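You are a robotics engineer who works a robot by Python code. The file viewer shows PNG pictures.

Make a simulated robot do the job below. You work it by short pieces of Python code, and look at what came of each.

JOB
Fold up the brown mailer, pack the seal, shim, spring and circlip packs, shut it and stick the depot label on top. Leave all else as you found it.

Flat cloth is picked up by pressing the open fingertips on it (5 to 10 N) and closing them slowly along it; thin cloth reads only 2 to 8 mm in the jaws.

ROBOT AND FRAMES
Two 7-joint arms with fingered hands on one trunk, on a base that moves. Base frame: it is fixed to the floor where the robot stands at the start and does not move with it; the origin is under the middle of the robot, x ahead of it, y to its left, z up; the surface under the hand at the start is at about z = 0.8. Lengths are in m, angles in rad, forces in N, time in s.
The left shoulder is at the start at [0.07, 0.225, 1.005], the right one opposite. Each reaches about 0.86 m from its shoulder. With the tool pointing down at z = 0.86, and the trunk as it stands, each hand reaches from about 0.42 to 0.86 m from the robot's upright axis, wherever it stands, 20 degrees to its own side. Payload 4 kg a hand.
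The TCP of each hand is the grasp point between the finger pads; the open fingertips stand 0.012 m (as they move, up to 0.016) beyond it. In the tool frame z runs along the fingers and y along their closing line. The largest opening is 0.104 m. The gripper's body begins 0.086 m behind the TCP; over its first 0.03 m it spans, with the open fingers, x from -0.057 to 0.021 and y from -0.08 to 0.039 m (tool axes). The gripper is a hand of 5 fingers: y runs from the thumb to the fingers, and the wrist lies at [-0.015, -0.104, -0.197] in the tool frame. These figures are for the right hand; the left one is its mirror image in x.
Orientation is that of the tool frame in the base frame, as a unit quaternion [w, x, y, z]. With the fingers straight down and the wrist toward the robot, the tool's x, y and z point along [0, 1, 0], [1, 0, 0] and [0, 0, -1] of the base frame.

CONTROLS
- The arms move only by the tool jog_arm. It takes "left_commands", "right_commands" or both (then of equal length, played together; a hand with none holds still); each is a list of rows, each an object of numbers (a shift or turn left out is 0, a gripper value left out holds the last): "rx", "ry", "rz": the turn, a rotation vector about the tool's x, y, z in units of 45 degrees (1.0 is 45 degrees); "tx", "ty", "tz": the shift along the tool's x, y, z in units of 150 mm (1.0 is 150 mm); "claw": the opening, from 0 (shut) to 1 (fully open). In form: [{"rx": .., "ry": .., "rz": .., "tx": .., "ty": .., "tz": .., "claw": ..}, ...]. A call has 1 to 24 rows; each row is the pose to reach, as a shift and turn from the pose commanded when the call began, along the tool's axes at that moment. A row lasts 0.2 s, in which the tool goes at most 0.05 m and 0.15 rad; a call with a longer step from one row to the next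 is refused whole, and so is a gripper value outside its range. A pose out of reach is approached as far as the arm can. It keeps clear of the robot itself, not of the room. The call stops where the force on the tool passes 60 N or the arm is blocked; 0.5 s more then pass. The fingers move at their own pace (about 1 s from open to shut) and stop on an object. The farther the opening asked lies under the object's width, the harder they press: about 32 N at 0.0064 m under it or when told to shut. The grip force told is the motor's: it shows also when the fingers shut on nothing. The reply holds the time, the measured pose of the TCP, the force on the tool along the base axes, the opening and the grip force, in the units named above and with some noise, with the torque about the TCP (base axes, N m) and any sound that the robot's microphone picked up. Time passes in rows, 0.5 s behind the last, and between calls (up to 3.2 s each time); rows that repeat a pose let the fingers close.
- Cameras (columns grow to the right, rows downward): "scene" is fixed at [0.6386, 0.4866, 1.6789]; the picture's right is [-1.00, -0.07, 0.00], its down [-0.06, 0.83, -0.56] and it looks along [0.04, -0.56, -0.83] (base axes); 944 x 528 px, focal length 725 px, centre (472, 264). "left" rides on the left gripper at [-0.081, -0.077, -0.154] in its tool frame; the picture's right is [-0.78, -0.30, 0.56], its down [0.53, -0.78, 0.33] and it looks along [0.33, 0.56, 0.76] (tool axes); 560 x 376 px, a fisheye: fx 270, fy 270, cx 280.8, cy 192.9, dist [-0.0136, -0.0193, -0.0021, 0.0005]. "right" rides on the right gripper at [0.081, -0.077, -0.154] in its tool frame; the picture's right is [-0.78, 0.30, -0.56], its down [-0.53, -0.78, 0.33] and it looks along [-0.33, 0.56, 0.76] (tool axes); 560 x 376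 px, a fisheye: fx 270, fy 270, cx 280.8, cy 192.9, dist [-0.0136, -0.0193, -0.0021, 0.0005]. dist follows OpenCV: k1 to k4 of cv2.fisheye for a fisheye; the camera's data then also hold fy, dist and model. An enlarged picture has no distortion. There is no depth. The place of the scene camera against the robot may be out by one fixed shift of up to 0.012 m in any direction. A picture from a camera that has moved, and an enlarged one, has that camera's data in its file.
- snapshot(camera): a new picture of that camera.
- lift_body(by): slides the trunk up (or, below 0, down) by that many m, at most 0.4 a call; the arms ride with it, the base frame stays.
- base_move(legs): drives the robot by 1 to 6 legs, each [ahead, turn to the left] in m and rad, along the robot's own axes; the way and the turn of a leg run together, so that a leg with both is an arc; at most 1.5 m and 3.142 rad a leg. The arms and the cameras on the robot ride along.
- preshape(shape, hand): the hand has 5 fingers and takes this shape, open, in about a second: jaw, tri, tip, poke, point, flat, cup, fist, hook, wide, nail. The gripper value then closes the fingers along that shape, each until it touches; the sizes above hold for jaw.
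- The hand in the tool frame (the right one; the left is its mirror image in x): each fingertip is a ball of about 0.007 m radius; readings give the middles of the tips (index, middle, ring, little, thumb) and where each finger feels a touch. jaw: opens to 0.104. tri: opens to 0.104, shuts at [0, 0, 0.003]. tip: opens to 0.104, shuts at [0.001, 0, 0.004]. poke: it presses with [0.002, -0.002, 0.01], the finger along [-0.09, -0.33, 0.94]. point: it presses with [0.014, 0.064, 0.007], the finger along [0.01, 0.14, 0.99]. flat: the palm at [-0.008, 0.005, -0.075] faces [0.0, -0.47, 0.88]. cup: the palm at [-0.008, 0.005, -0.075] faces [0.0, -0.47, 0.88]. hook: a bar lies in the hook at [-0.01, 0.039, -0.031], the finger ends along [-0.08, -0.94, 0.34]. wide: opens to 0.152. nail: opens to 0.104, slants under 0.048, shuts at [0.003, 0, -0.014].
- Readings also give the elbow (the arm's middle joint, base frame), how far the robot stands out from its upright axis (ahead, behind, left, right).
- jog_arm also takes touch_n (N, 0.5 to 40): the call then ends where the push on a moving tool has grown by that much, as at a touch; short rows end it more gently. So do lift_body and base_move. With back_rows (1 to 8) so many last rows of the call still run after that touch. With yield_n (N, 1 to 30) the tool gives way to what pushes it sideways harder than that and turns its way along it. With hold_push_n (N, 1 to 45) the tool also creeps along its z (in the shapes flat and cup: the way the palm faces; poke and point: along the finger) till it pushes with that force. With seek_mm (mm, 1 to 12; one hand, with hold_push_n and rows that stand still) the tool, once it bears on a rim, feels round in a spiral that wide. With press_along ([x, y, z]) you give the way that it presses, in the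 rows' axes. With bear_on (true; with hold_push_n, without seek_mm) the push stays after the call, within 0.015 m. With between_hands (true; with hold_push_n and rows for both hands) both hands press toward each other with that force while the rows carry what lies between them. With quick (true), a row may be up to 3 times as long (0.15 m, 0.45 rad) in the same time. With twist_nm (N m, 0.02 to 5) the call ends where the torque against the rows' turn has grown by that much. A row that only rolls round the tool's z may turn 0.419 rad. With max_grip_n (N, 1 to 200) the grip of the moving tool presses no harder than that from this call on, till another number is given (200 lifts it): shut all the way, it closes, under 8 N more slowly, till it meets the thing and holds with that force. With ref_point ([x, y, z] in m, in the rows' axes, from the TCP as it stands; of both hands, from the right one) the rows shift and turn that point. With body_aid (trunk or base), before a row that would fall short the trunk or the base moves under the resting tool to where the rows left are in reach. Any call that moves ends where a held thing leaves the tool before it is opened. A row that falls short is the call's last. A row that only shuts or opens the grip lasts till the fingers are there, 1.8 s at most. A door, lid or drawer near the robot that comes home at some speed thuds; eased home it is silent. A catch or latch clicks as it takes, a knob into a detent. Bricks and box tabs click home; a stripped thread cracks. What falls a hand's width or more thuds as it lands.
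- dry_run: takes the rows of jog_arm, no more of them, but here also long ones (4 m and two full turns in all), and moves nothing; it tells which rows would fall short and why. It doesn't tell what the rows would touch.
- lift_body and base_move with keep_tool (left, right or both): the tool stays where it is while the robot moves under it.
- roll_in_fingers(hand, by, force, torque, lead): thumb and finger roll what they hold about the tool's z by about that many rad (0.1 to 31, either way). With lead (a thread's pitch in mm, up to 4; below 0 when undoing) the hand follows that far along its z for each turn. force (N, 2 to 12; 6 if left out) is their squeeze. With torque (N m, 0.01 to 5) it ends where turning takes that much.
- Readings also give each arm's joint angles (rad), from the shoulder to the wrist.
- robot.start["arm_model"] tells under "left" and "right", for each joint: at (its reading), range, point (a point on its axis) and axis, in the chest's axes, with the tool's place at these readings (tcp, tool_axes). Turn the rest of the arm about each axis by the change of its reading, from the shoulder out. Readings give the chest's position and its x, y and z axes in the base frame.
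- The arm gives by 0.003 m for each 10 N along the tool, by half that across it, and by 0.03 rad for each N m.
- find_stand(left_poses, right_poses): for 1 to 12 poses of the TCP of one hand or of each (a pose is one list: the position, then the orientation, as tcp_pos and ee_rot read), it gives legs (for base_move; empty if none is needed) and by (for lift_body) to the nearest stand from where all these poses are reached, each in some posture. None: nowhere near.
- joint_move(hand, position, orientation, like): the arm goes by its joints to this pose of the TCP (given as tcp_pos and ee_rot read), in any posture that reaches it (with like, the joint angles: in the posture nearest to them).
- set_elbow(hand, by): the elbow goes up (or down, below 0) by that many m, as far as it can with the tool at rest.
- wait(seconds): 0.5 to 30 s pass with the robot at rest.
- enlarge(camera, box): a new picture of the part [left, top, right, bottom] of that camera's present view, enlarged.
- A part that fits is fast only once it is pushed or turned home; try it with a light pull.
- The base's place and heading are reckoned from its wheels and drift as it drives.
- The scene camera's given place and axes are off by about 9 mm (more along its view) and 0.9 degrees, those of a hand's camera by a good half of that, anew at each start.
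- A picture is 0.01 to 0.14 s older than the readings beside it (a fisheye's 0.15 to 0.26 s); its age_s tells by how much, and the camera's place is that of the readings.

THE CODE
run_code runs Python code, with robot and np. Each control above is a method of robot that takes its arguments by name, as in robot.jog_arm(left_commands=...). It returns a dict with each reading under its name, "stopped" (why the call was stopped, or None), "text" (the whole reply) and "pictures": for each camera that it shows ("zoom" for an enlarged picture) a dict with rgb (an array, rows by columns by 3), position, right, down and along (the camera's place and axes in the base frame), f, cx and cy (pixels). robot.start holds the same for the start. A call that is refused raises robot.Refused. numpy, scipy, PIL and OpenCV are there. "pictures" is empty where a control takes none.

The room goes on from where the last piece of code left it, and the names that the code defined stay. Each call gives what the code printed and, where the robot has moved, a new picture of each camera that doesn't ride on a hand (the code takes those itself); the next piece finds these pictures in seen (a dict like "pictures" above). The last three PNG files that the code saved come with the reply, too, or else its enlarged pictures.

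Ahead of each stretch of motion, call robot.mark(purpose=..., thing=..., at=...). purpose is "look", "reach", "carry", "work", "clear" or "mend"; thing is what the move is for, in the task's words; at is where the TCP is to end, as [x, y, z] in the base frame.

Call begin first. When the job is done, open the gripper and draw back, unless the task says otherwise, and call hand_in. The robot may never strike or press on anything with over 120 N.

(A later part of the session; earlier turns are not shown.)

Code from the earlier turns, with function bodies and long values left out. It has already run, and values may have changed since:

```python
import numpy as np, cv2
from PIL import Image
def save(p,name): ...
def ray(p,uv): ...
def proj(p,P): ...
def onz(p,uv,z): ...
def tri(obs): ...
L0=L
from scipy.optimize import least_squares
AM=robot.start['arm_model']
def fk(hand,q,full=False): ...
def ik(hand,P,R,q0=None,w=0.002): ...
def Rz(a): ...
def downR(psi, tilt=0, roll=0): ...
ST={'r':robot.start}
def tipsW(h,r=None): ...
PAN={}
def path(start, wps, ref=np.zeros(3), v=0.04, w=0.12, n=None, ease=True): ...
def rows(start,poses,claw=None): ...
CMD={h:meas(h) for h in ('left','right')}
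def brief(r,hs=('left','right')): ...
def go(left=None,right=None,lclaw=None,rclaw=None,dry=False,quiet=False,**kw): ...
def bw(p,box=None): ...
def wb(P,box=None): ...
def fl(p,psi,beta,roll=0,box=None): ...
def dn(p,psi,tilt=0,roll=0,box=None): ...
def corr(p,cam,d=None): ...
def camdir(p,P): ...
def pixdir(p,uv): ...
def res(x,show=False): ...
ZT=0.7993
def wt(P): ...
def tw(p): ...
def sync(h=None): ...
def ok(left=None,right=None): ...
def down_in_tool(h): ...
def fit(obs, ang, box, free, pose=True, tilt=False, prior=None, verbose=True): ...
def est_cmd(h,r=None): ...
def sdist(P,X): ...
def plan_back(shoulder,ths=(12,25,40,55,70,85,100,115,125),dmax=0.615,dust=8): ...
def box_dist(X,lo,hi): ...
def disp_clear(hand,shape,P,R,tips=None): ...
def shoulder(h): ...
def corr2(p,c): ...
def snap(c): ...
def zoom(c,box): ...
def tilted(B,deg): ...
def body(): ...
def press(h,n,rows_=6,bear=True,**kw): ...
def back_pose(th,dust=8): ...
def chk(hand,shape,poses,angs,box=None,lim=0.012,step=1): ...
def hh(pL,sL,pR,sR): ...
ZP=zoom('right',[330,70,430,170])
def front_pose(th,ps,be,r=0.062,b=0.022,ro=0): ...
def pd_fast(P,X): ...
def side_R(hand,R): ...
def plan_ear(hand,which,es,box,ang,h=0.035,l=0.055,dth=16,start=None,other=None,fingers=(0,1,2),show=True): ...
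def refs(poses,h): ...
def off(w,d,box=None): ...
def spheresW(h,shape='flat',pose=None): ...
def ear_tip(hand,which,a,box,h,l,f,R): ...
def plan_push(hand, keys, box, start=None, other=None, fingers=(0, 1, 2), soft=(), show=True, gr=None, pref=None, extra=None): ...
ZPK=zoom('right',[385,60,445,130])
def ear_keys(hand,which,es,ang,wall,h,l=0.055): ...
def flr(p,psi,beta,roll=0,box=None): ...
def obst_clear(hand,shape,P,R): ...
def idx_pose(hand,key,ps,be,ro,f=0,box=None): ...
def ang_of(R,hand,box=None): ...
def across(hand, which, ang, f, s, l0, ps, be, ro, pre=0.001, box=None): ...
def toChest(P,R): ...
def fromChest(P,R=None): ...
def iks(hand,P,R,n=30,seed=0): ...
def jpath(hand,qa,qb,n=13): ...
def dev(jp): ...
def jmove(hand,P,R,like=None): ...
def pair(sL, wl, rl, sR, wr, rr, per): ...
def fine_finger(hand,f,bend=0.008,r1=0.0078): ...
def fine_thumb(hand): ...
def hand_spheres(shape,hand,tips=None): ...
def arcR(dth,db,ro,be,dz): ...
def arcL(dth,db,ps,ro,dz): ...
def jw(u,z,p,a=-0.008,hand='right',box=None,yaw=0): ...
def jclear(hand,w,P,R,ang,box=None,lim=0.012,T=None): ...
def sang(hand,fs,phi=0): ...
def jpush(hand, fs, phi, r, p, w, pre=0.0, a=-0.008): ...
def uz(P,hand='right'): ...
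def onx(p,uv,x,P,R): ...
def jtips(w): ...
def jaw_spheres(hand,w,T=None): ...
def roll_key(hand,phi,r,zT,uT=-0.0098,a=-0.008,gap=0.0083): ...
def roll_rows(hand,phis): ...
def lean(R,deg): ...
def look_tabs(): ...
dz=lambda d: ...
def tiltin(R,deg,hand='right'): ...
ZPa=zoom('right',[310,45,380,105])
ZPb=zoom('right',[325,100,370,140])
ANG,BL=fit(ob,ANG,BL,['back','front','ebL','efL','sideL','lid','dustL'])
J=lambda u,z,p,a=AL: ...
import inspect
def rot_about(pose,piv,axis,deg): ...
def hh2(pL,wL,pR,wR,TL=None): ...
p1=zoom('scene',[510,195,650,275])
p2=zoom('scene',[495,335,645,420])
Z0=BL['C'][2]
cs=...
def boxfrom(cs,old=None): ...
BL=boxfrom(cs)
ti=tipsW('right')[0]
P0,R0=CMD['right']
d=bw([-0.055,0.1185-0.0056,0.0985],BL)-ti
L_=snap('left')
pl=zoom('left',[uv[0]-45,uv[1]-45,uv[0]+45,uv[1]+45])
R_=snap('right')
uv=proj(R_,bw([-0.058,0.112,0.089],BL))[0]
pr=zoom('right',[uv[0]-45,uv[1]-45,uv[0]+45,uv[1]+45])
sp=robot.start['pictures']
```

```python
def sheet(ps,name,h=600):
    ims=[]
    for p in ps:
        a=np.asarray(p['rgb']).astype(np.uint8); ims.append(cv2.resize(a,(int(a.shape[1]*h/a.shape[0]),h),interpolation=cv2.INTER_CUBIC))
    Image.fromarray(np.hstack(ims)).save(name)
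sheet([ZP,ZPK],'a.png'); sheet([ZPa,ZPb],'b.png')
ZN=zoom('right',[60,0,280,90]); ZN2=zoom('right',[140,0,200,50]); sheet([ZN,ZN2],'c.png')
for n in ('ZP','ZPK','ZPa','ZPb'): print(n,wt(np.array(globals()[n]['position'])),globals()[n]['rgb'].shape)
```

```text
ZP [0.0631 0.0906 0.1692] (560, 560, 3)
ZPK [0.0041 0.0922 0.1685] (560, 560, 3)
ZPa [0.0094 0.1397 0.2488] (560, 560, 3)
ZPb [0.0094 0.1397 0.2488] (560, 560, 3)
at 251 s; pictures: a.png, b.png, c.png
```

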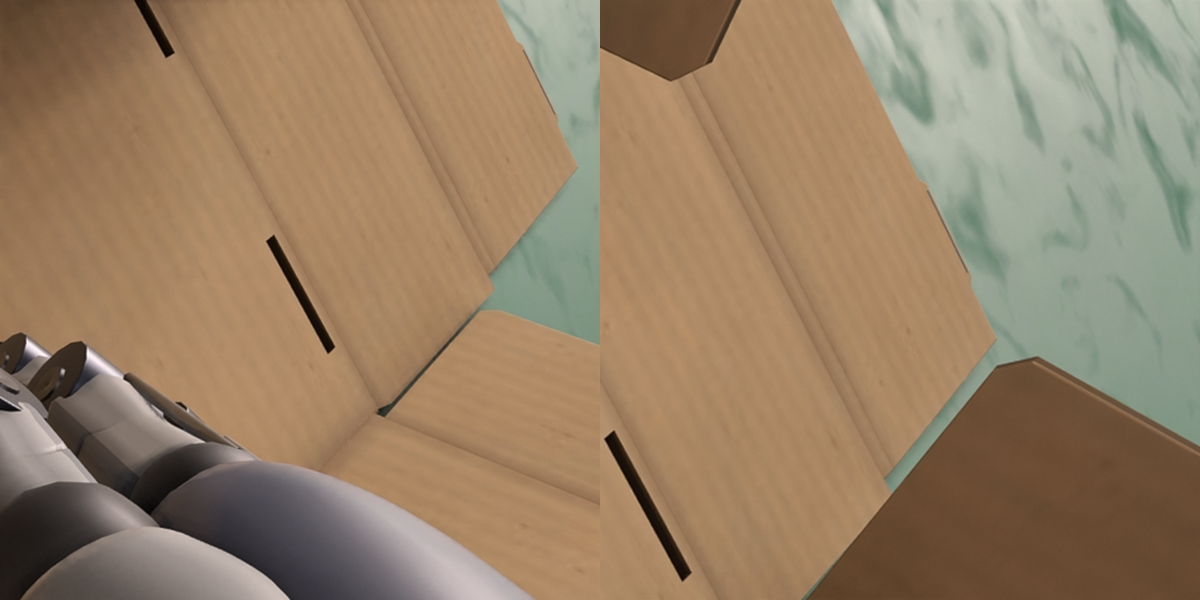

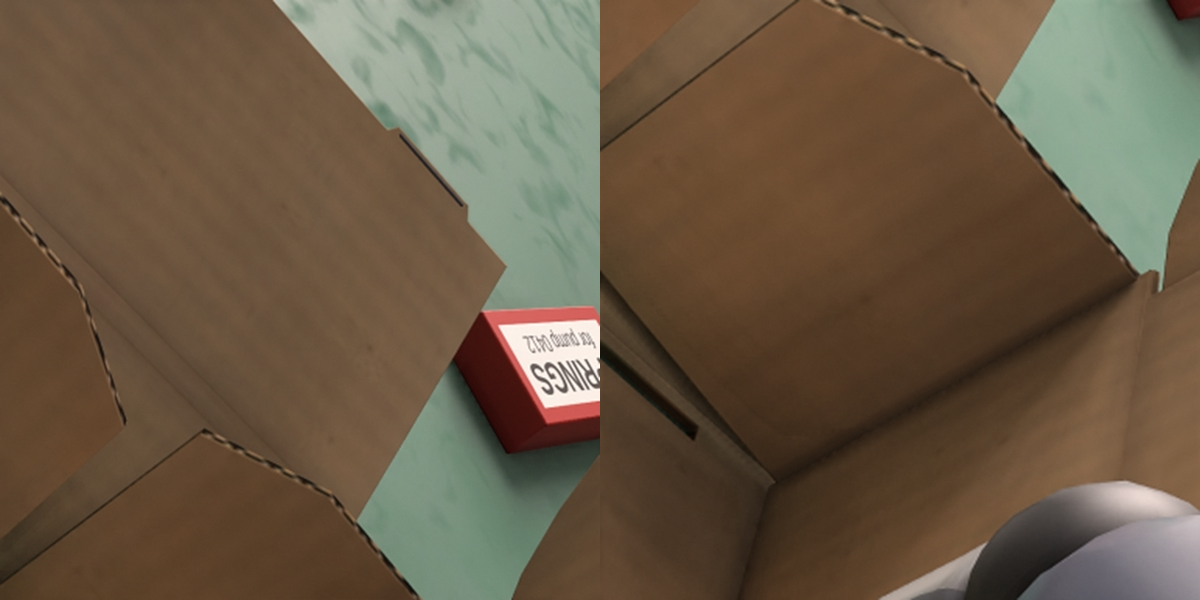

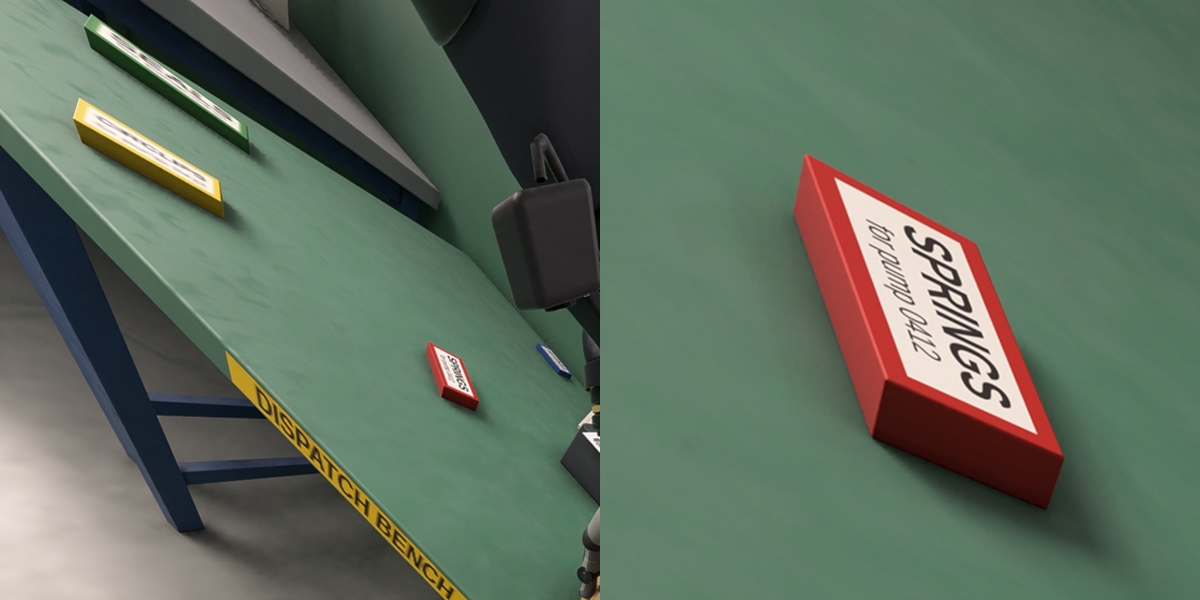

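```python
RF=snap('right')
k=560/600
def fish_of(zp,uv): 
    o,d=ray(zp,uv); return proj(RF,o+d*1.0)[0]
PZ={}
for n,uv,h in (('yellow',(150*k,155*k),22),('green',(168*k,85*k),22),('red',(453*k,375*k),22),('blue',(553*k,360*k),18)):
    f_=fish_of(ZN,uv); print(n,f_,wt(onz(ZN,uv,ZT+0.015)))
    try: PZ[n]=zoom('right',[f_[0]-h,f_[1]-h,f_[0]+h,f_[1]+h])
    except Exception as e: print(n,e)
print(PZ.keys())
sheet(list(PZ.values())[:2],'a.png',560); sheet(list(PZ.values())[2:] or [ZN],'b.png',560)
print(wt(np.array(RF['position'])))
```

```text
yellow [ 71.5202 -14.0578] [0.0822 1.0901 0.015 ]
yellow -36 is not a number from 0 to 376
green [ 88.7977 -35.9368] [0.1926 1.2948 0.015 ]
green -58 is not a number from 0 to 376
red [169.2218  22.3748] [0.2205 0.8485 0.015 ]
blue [243.5594   4.7985] [0.6475 0.9849 0.015 ]
blue -13 is not a number from 0 to 376
dict_keys(['red'])
[-0.1455  0.5052  0.2219]
at 251 s; pictures: a.png, b.png
```

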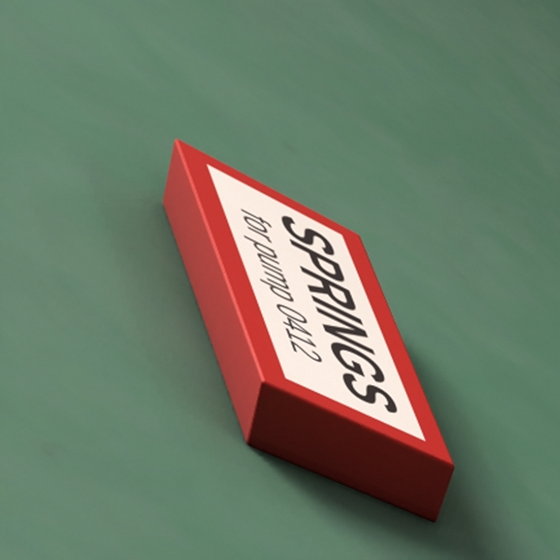

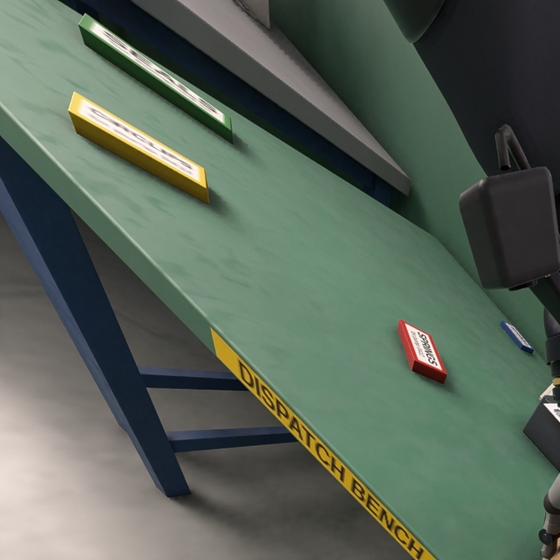

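```python
a=np.asarray(ZN['rgb']).astype(np.uint8)
Image.fromarray(cv2.resize(a[0:220,50:270],(1320,1320),interpolation=cv2.INTER_CUBIC)).save('a.png')
ZB_=zoom('right',[228,0,260,18]); save(ZB_,'b.png')
```

```text
at 251 s; pictures: a.png, b.png
```

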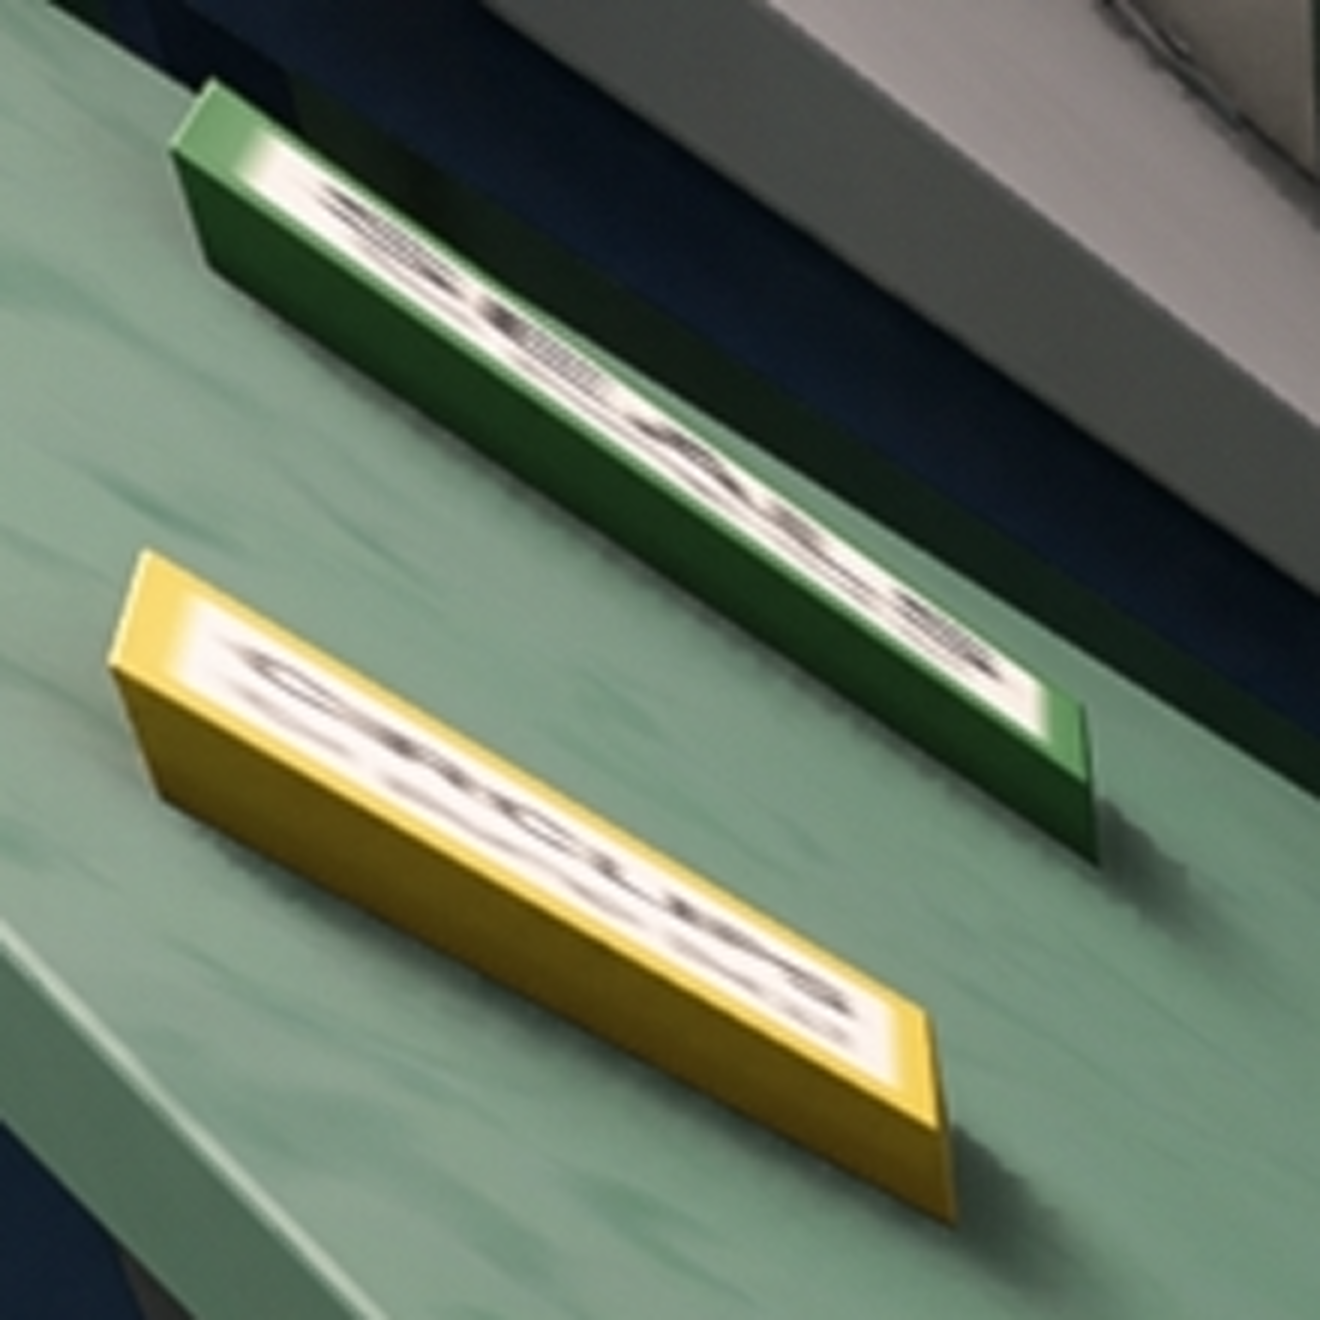

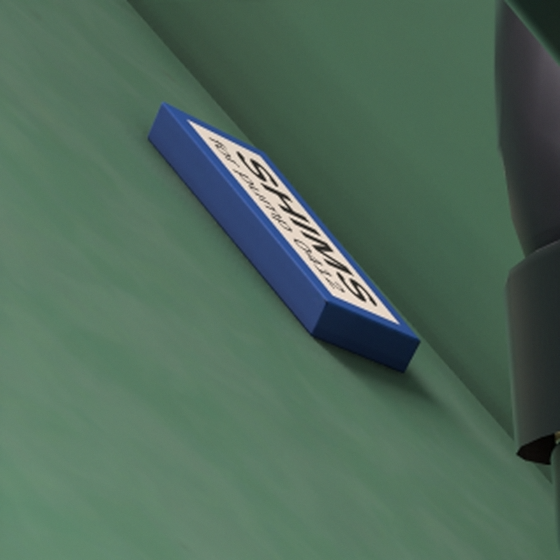

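```python
def pack_corner(v,s):  # v=(x,y,yaw,L,W,H) in base frame; s=(sx,sy,top)
    return np.array([v[0],v[1],ZT])+Rz(v[2])@np.array([s[0]*v[3]/2,s[1]*v[4]/2,s[2]*v[5]])
def fitpack(obs,v0,fix=None,name=''):
    v0=np.array(v0,float)
    def f(v):
        out=[]
        for p,s,uv in obs:
            o,d=ray(p,uv); X=pack_corner(v,s); out+=list(np.cross(X-o,d)*1000)
        if fix is not None: out+=list((v[3:]-np.array(fix))*3000)
        return np.array(out)
    s=least_squares(f,v0,x_scale=[.01,.01,5,.01,.01,.01]); v=s.x
    print(name,'t',wt(np.r_[v[:2],ZT])[:2],'yaw_t %.1f'%(v[2]+14.05),'LWH',v[3:].round(4),'res',np.linalg.norm(s.fun[:3*len(obs)].reshape(-1,3),axis=1).round(1)); return v
u6=lambda x,y:(50+(x+0.5)/6-0.5,(y+0.5)/6-0.5)
# x: text direction, y: text up
PK={}
def v0(t1,t2,yaw): return list(tw([t1,t2,0])[:2])+[yaw-14.05,0.09,0.05,0.02]
PK['yellow']=fitpack([(ZN,(-1,1,1),u6(145,550)),(ZN,(-1,-1,1),u6(110,665)),(ZN,(1,-1,1),u6(938,1130)),(ZN,(1,1,1),u6(925,1010)),(ZN,(-1,-1,0),u6(160,798)),(ZN,(1,-1,0),u6(953,1228))],v0(0.08,1.09,-20),name='yellow')
PK['green']=fitpack([(ZN,(-1,1,1),u6(213,80)),(ZN,(-1,-1,1),u6(172,148)),(ZN,(1,-1,1),u6(1087,783)),(ZN,(1,1,1),u6(1083,705)),(ZN,(-1,-1,0),u6(210,268)),(ZN,(1,-1,0),u6(1097,866))],v0(0.19,1.29,-20),name='green')
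pr_=PZ['red']
PK['red']=fitpack([(pr_,(-1,-1,1),(177,139)),(pr_,(-1,1,1),(359,234)),(pr_,(1,1,1),(454,466)),(pr_,(1,-1,1),(263,381)),(pr_,(1,-1,0),(248,445)),(pr_,(1,1,0),(436,522)),(pr_,(-1,-1,0),(163,204))],v0(0.22,0.85,-110),name='red')
PK['blue']=fitpack([(ZB_,(-1,-1,1),(164,103)),(ZB_,(-1,1,1),(262,156)),(ZB_,(1,1,1),(421,340)),(ZB_,(1,-1,1),(328,301)),(ZB_,(1,-1,0),(311,335)),(ZB_,(1,1,0),(404,373)),(ZB_,(-1,-1,0),(148,138))],v0(0.65,0.98,-110),name='blue')
for uv in ((0,135),(215,358),(430,560),(20,0),(270,143),(440,240),(500,305)): print(uv,wt(onz(ZN,uv,ZT)))
for uv in ((177,497),): print('foot',wt(onz(ZN,uv,0)))
```

```text
yellow t [0.0908 1.1031] yaw_t -26.3 LWH [0.0756 0.0517 0.0135] res [0.2 0.1 0.2 0.2 0.2 0.3]
green t [0.2138 1.3256] yaw_t -28.1 LWH [0.1117 0.0577 0.0136] res [0.3 0.1 0.  0.1 0.2 0.1]
red t [0.2273 0.8557] yaw_t -118.8 LWH [0.1012 0.0448 0.0158] res [0.2 0.2 0.2 0.2 0.  0.3 0.2]
blue t [0.6809 1.0001] yaw_t -96.9 LWH [0.0909 0.0548 0.0114] res [0.4 0.8 0.5 0.1 0.2 0.2 0.2]
(0, 135) [-0.0121  1.039   0.    ]
(215, 358) [-0.0169  0.8109  0.    ]
(430, 560) [-0.0077  0.5722  0.    ]
(20, 0) [0.1206 1.3458 0.    ]
(270, 143) [0.3506 1.3699 0.    ]
(440, 240) [0.7852 1.4172 0.    ]
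(500, 305) [0.8046 1.1718 0.    ]
foot [ 0.0628  1.3357 -0.7993]
at 251 s; pictures: none, as the robot has not moved
```

```python
z1=zoom('left',[400,0,560,200]); z2=zoom('right',[0,200,200,376]); z3=zoom('right',[0,0,180,200])
sheet([z1,z2,z3],'a.png',600)
print({k:PAN[k]['poly'][:,:2].tolist() for k in ('back','lid','dustL','dustR','tuck','front')}); print({k:(PAN[k]['pt'],PAN[k]['ax']) for k in ('back','lid','dustL','dustR','tuck','front')})
print(AM['left']['range'],AM['right']['range'])
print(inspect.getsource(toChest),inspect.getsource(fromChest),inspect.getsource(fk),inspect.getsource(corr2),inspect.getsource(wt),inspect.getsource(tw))
```

```text
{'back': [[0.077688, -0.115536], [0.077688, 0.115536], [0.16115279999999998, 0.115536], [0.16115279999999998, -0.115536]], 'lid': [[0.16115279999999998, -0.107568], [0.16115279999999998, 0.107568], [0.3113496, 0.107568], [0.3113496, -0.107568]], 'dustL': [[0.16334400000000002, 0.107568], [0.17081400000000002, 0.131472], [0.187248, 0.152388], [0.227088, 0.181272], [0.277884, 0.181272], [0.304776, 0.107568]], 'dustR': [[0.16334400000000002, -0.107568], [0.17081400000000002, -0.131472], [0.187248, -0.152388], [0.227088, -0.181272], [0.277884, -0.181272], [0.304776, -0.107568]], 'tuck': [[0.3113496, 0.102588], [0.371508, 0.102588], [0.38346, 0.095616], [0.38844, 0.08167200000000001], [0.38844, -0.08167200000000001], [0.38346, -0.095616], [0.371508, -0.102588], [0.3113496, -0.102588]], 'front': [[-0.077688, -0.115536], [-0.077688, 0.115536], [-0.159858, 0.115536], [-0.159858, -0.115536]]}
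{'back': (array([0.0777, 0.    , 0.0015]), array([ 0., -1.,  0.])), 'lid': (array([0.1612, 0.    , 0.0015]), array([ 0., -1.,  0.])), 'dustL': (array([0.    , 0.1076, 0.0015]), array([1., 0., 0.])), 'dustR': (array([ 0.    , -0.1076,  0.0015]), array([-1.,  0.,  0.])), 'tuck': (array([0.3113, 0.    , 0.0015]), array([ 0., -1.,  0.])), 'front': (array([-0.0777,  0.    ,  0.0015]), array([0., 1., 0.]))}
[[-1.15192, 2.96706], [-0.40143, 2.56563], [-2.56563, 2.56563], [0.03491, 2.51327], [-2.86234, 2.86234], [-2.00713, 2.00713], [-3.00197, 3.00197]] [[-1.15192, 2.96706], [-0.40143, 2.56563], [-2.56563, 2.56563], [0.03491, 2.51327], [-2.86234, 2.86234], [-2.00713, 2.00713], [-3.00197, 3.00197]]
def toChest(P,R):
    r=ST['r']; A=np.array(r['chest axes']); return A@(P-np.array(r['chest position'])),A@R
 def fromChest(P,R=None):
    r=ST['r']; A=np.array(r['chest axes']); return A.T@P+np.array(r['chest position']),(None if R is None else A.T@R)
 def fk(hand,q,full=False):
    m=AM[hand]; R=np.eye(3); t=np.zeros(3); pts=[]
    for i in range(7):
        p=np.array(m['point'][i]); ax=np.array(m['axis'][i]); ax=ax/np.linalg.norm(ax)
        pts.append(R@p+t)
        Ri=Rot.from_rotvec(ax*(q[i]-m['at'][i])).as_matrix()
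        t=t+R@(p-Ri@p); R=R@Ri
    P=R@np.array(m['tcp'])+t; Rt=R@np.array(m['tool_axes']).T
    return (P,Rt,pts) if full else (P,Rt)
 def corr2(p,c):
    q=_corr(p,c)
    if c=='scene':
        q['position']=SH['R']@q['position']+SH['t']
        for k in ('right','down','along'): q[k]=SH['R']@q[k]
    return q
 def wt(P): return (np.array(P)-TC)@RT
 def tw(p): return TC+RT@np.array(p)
at 251 s; pictures: a.png
```

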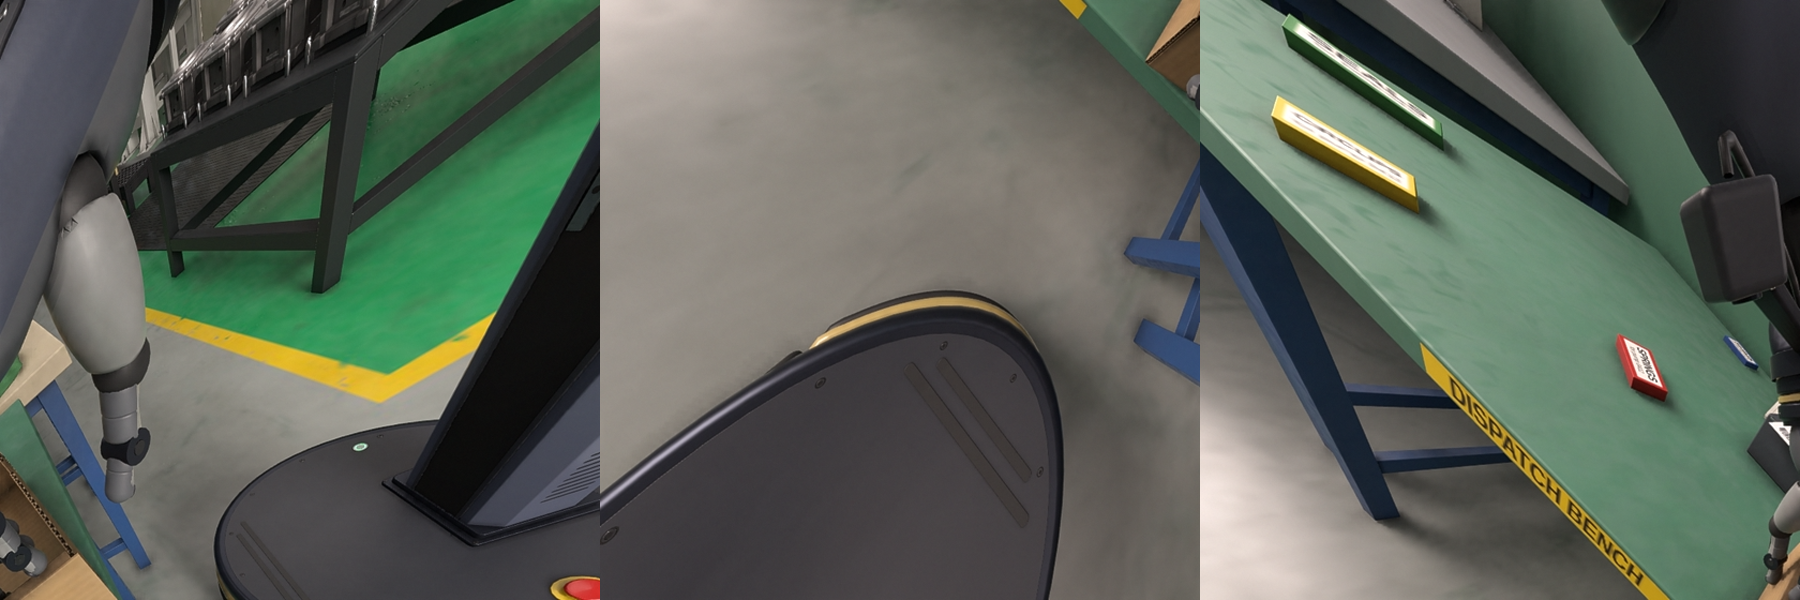

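```python
p1=zoom('scene',[510,195,650,275]); p2=zoom('scene',[495,335,645,420]); sheet([p1,p2],'a.png',528)
def ikst(hand,P,R,st,q0=None,dz=0):
    # IK for a planned stand st=(t1,t2,heading in the table frame)
    Rb=Rz(st[2]-14.05); C=tw([st[0],st[1],0]); C[2]=1.197+dz; C=C+Rb@np.array([-0.007,-0.002,0])
    q0=np.array(ST['r'][hand+'_joint angles']) if q0 is None else q0
    q,e,m=ik(hand,Rb.T@(P-C),Rb.T@R,q0=q0); pts=fk(hand,q,True)[2]
    return q,e,m,[wt(C+Rb@p) for p in (pts[1],pts[3],pts[5])]
def gpose(v,psi_t,z=0.008): return np.array([v[0],v[1],ZT+z]),downR(psi_t-14.05)
for st in ((-0.21,1.03,55),(-0.22,1.03,62),(-0.23,1.0,70)):
    for hand,n,psi in (('right','blue',-6.9),('left','green',61.9)):
        q,e,m,pts=ikst(hand,*gpose(PK[n],psi),st); print(st,hand,round(e,4),round(m,2),q.round(2),'elbow',pts[1].round(2),'reach %.3f'%np.linalg.norm(pts[2]-pts[0]))
for st in ((-0.43,0.46,-8),(-0.42,0.48,-8),(-0.42,0.52,-12)):
    for hand,n,psi in (('left','red',-28.8),('left','yellow',63.7)):
        q,e,m,pts=ikst(hand,*gpose(PK[n],psi),st); print(st,n,round(e,4),round(m,2),q.round(2),'elbow',pts[1].round(2),'reach %.3f'%np.linalg.norm(pts[2]-pts[0]))
```

```text
(-0.21, 1.03, 55) right 0.0 0.84 [ 0.81  1.21 -1.1   0.87  0.97 -0.77  1.01] elbow [0.32 0.86 0.31] reach 0.597
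(-0.21, 1.03, 55) left 0.0 0.18 [ 1.02 -0.22 -1.56  1.24  0.37 -1.55  1.62] elbow [-0.13  1.38  0.23] reach 0.544
(-0.22, 1.03, 62) right 0.0 0.83 [ 0.5   1.35 -0.87  0.87  1.08 -0.7   0.99] elbow [0.32 0.88 0.33] reach 0.598
(-0.22, 1.03, 62) left 0.0 0.0 [ 0.97 -0.4  -1.54  1.05  0.32 -1.46  1.51] elbow [-0.14  1.34  0.23] reach 0.574
(-0.23, 1.0, 70) right 0.0 0.79 [ 0.21  1.45 -0.78  0.83  1.27 -0.6   1.01] elbow [0.32 0.89 0.35] reach 0.602
(-0.23, 1.0, 70) left 0.033 0.0 [ 0.98 -0.4  -1.57  1.06  0.33 -1.27  1.44] elbow [-0.2   1.32  0.23] reach 0.573
(-0.43, 0.46, -8) red 0.0 0.53 [ 1.13  1.08 -1.51  1.06 -1.17  0.61  2.47] elbow [-0.14  0.93  0.32] reach 0.573
(-0.43, 0.46, -8) yellow 0.0 1.06 [ 0.37  1.38 -0.75  1.27  0.79 -0.95  1.44] elbow [-0.25  0.98  0.33] reach 0.539
(-0.42, 0.48, -8) red 0.0 0.4 [ 1.14  1.11 -1.54  1.17 -1.26  0.56  2.6 ] elbow [-0.14  0.96  0.33] reach 0.556
(-0.42, 0.48, -8) yellow 0.0 1.03 [ 0.3   1.41 -0.72  1.38  0.76 -0.97  1.53] elbow [-0.25  1.01  0.34] reach 0.520
(-0.42, 0.52, -12) red 0.0 0.16 [ 0.9   1.19 -1.25  1.32 -1.54  0.59  2.84] elbow [-0.14  0.99  0.32] reach 0.531
(-0.42, 0.52, -12) yellow 0.0 0.98 [ 0.23  1.54 -0.82  1.53  0.78 -0.95  1.76] elbow [-0.23  1.04  0.38] reach 0.490
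at 251 s; pictures: a.png
```

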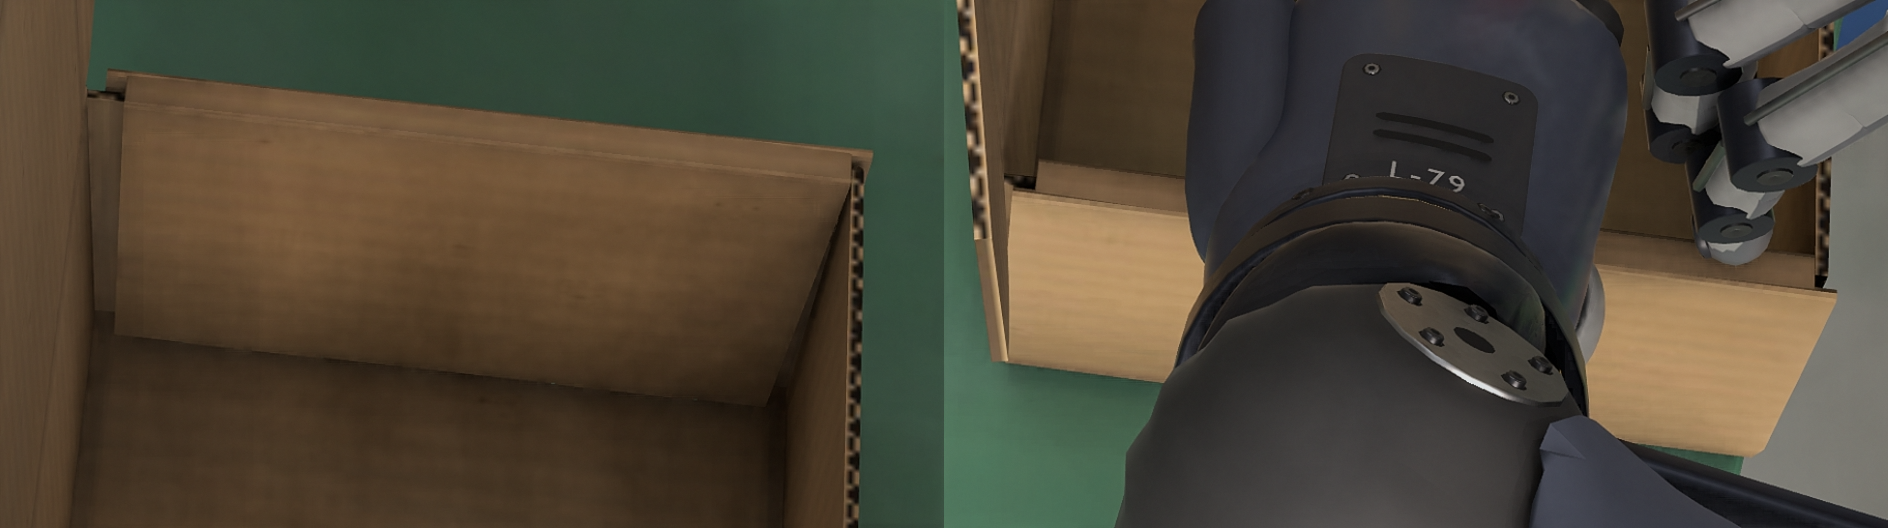

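```python
def rbt(x,y,z,psi,tilt=0,r=None):
    r=r or ST['r']; X,Y,h=r['robot x, y, heading']; Rb=Rz(np.degrees(h)); return np.array([X,Y,0])+Rb@np.array([x,y,ZT+z]),Rb@downR(psi,tilt)
CMD['right']=est_cmd('right'); P0,R0=CMD['right']
TRV_R=rbt(0.40,-0.25,0.17,-35)
PR=path(CMD['right'],[(P0+[-0.004,-0.002,0.035],R0),(P0+[-0.05,-0.07,0.075],downR(-8,6)),TRV_R],v=0.042,w=0.12)
BN=dict(BL); BN['C']=np.r_[tw([0.14,0.38,0])[:2],BL['C'][2]]; BN['yaw']=-22.0; BN['R']=Rz(-22.0)
P0,R0=CMD['left']; Ltar=(bw(wb(P0,BL),BN)+[0,0,0.002],BN['R']@BL['R'].T@R0)
PL=[CMD['left']]*4+path(CMD['left'],[Ltar],v=0.012,w=0.05)
print(len(PR),len(PL),ok(left=PL,right=PR))
for i in range(0,len(PR),2): print(i,hh2(PL[min(i,len(PL)-1)],0.004,PR[i],0.046),jclear('right',0.046,*PR[i],ANG,lim=0.012))
```

```text
16 14 True
0 index-middle 15 {'efL': 'index 1', 'sideL': 'index -3', 'stripL': 'index -3', 'inL': 'index -1'}
2 index-index 33 {}
4 index-index 109 {}
6 index-index 194 {}
8 index-index 284 {}
10 index-cam 358 {}
12 index-cam 411 {}
14 index-cam 449 {}
at 251 s; pictures: scene
```

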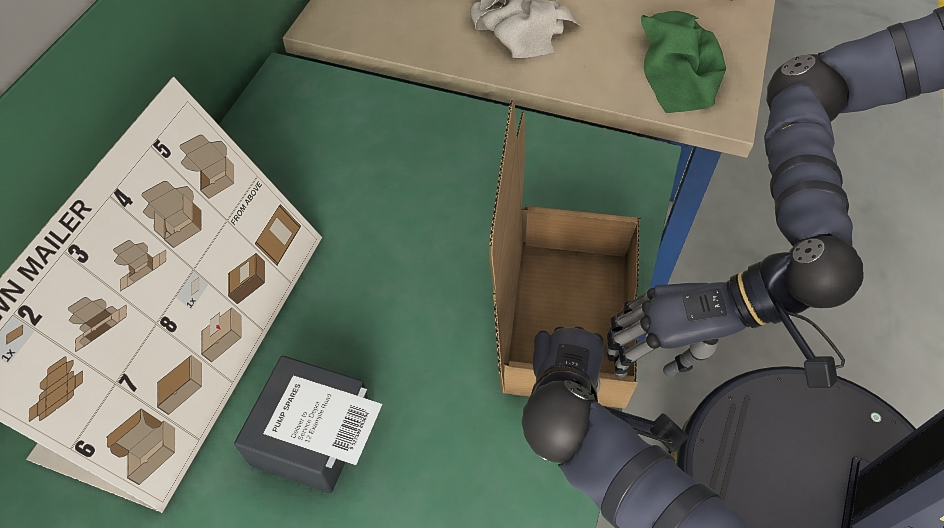

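```python
robot.mark(purpose='carry',thing='mailer',at=[float(v) for v in PL[-1][0]])
r=go(left=PL,right=PR,lclaw=0,rclaw=[0.046/0.104]*3+[0.085/0.104]*13,max_grip_n=20)
sync('right')
p1=zoom('scene',[430,150,660,430]); save(p1,'a.png')
```

```text
t 255.3 stopped: None
  left tcp [0.6273 0.0775 0.8525] F [0.7, 0.1, 0.2] T [0.01, -0.01, -0.03] w 0.0071 gf 20.0 err [ 0.2 -0.4 -0.3] rot [-0.1  0.2  0.3] q [ 1.16  0.83 -1.35  1.02 -0.97  1.38  1.46]
  right tcp [ 0.287  -0.3787  0.97  ] F [0.3, 0.5, 0.9] T [0.0, 0.02, 0.03] w 0.0859 gf 0.1 err [-0.8 -3.   0.7] rot [-0.9  1.5 -0.2] q [ 1.84  1.02 -2.    2.48  0.96 -1.69  2.08]
  > left_touch: [[-0.0061, 0.0098, 0.0048], [0.0103, 0.0061, 0.0031], [0.0255, 0.0043, -0.0004], [0.0422, 0.0031, -0.0127], [0.0004, -0.0008, 0.0022]]
  > left joints allow a turn about the tool's z of: [4.887, -1.047]
  > right joints allow a turn about the tool's z of: [0.873, -0.175]
at 255 s; pictures: scene, a.png
```

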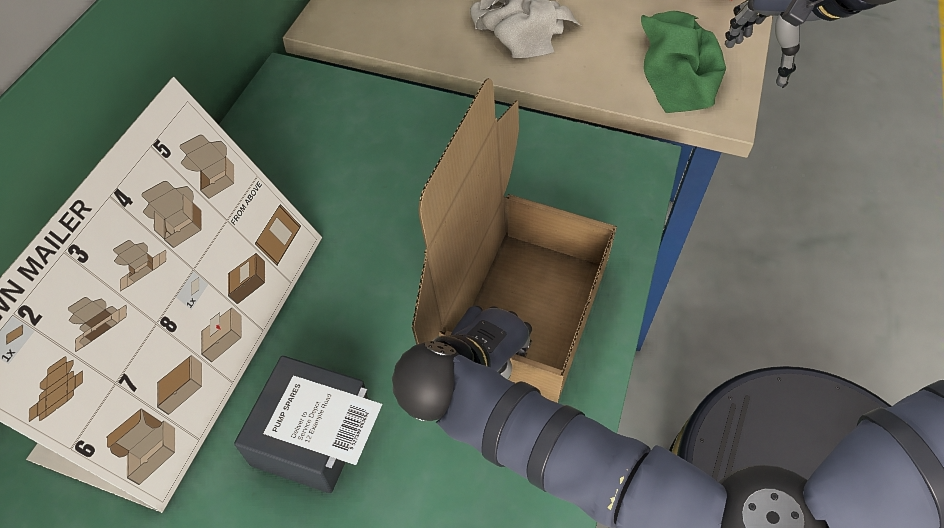

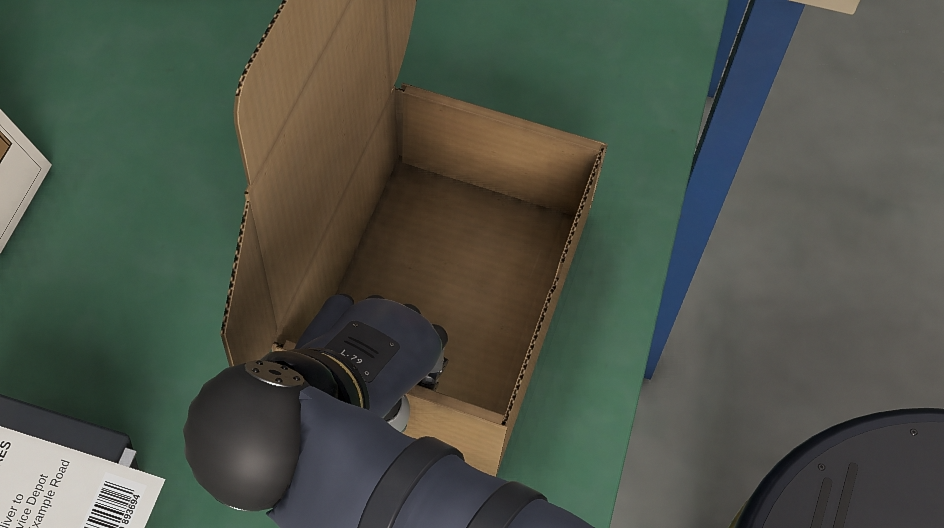

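```python
cs={'RB':onz(p1,(401,85),Z0+0.0855),'RF':onz(p1,(606,145),Z0+0.0855),'LF':onz(p1,(506,427),Z0+0.0855)}
BL=boxfrom(cs)
P0,R0=CMD['left']; TRV_L=rbt(0.47,0.14,0.17,0)
ea=BL['R'][:,0]
PL=[CMD['left']]+path(CMD['left'],[(P0+[0,0,0.03]-ea*0.004,R0),(P0+[0,0,0.075]-ea*0.03,Rz(8)@R0),(bw([-0.11,0.09,0.16],BL),downR(-62,3)),TRV_L],v=0.04,w=0.13)
cl=[0.04/0.104]*6+[0.088/0.104]*(len(PL)-6)
print(len(PL),ok(left=PL))
for i in range(len(PL)): 
    c_=jclear('left',cl[i]*0.104,*PL[i],ANG,lim=0.008)
    if c_: print(i,c_)
```

```text
box [ 0.5967 -0.037 ] -17.52 table [0.1502 0.3803 0.    ] {'RB': array([  77.5, -118.1]), 'RF': array([ -78.1, -119.3]), 'LF': array([-77.4, 118.5])}
DRY: left hand would fall short: row 15, 16, 17, 18, 19 (row 15: joint 6, 7 at its end (1 is at the shoulder); short by 0.006 m and 0.035 rad; another posture of the arm reaches the last pose; with body_aid the robot looks for a place from which the rows are in reach)
19 False
at 255 s; pictures: scene
```

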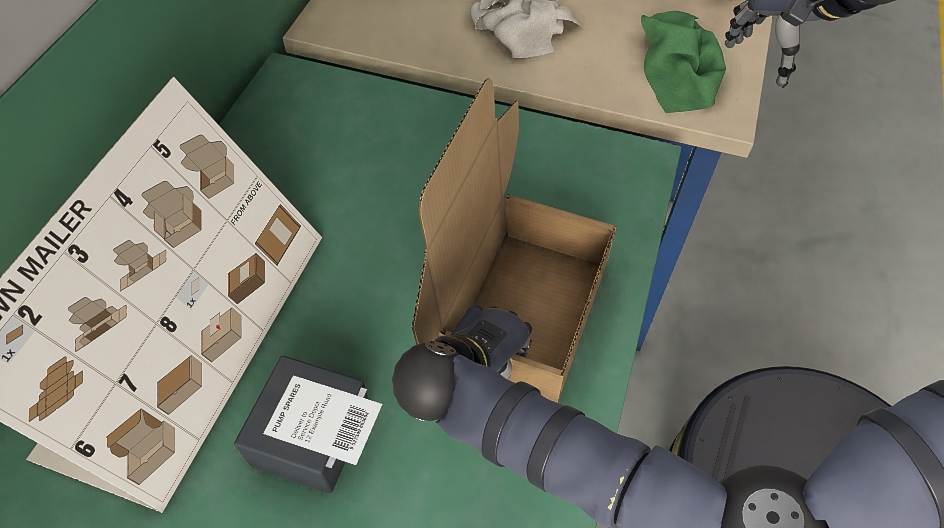

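```python
try:
    X=tri([(L0,(130,147.5)),(ZN,(410,178))]); print(X, wt(X[0]) if isinstance(X,tuple) else wt(X))
except Exception as e: print(e)
TRV_L=rbt(0.42,0.24,0.18,-68)
PL=[CMD['left']]+path(CMD['left'],[(P0+[0,0,0.03]-ea*0.004,R0),(P0+[0,0,0.075]-ea*0.03,Rz(6)@R0),TRV_L],v=0.04,w=0.13)
cl=[0.04/0.104]*6+[0.088/0.104]*(len(PL)-6)
print(len(PL),ok(left=PL))
for i in range(len(PL)): 
    c_=jclear('left',cl[i]*0.104,*PL[i],ANG,lim=0.008)
    if c_: print(i,c_)
print(ST['r']['right_elbow'],wt(ST['r']['right_elbow']))
```

```text
(array([1.2354, 0.7637, 0.8866]), [0.007687904719675658, 0.007687904719675529]) [0.5754 1.3122 0.0873]
9 True
[0.0632, -0.5547, 1.2404] [-0.2416 -0.2514  0.4411]
at 255 s; pictures: scene
```

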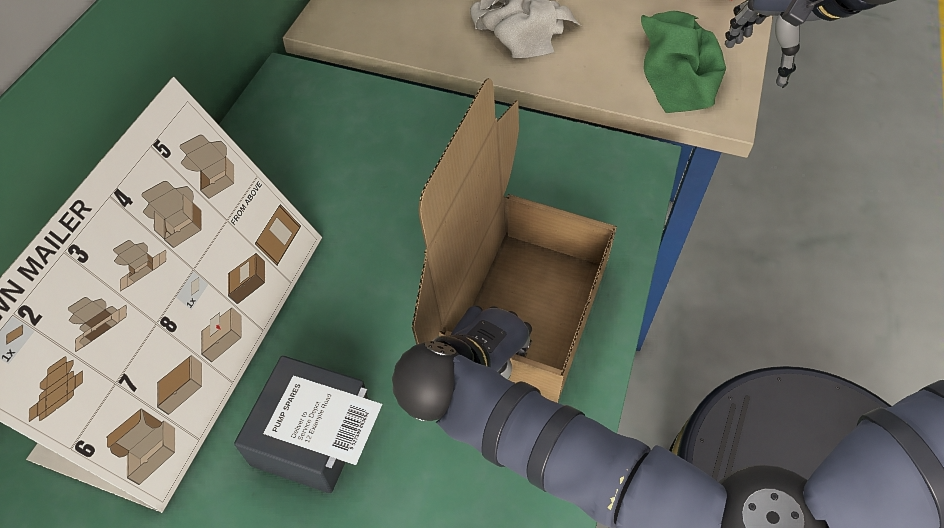

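```python
robot.mark(purpose='clear',thing='mailer',at=[float(v) for v in PL[-1][0]])
r=go(left=PL,lclaw=cl)
S_before=snap('scene'); p1=zoom('scene',[430,150,660,430]); save(p1,'a.png')
Rr=snap('right'); Ll=snap('left'); sheet([Ll,Rr],'b.png',600)
```

```text
t 258.6 stopped: None
  left tcp [0.4816 0.075  0.9815] F [1.6, 0.7, 0.9] T [-0.03, 0.0, 0.01] w 0.0877 gf 0.0 err [ 1.4 -0.5  2.2] rot [-0.1  0.1 -0.1] q [ 1.32  1.35 -1.35  2.11 -1.32  1.    2.62]
  > left joints allow a turn about the tool's z of: [5.76, -0.175]
at 259 s; pictures: scene, a.png, b.png
```

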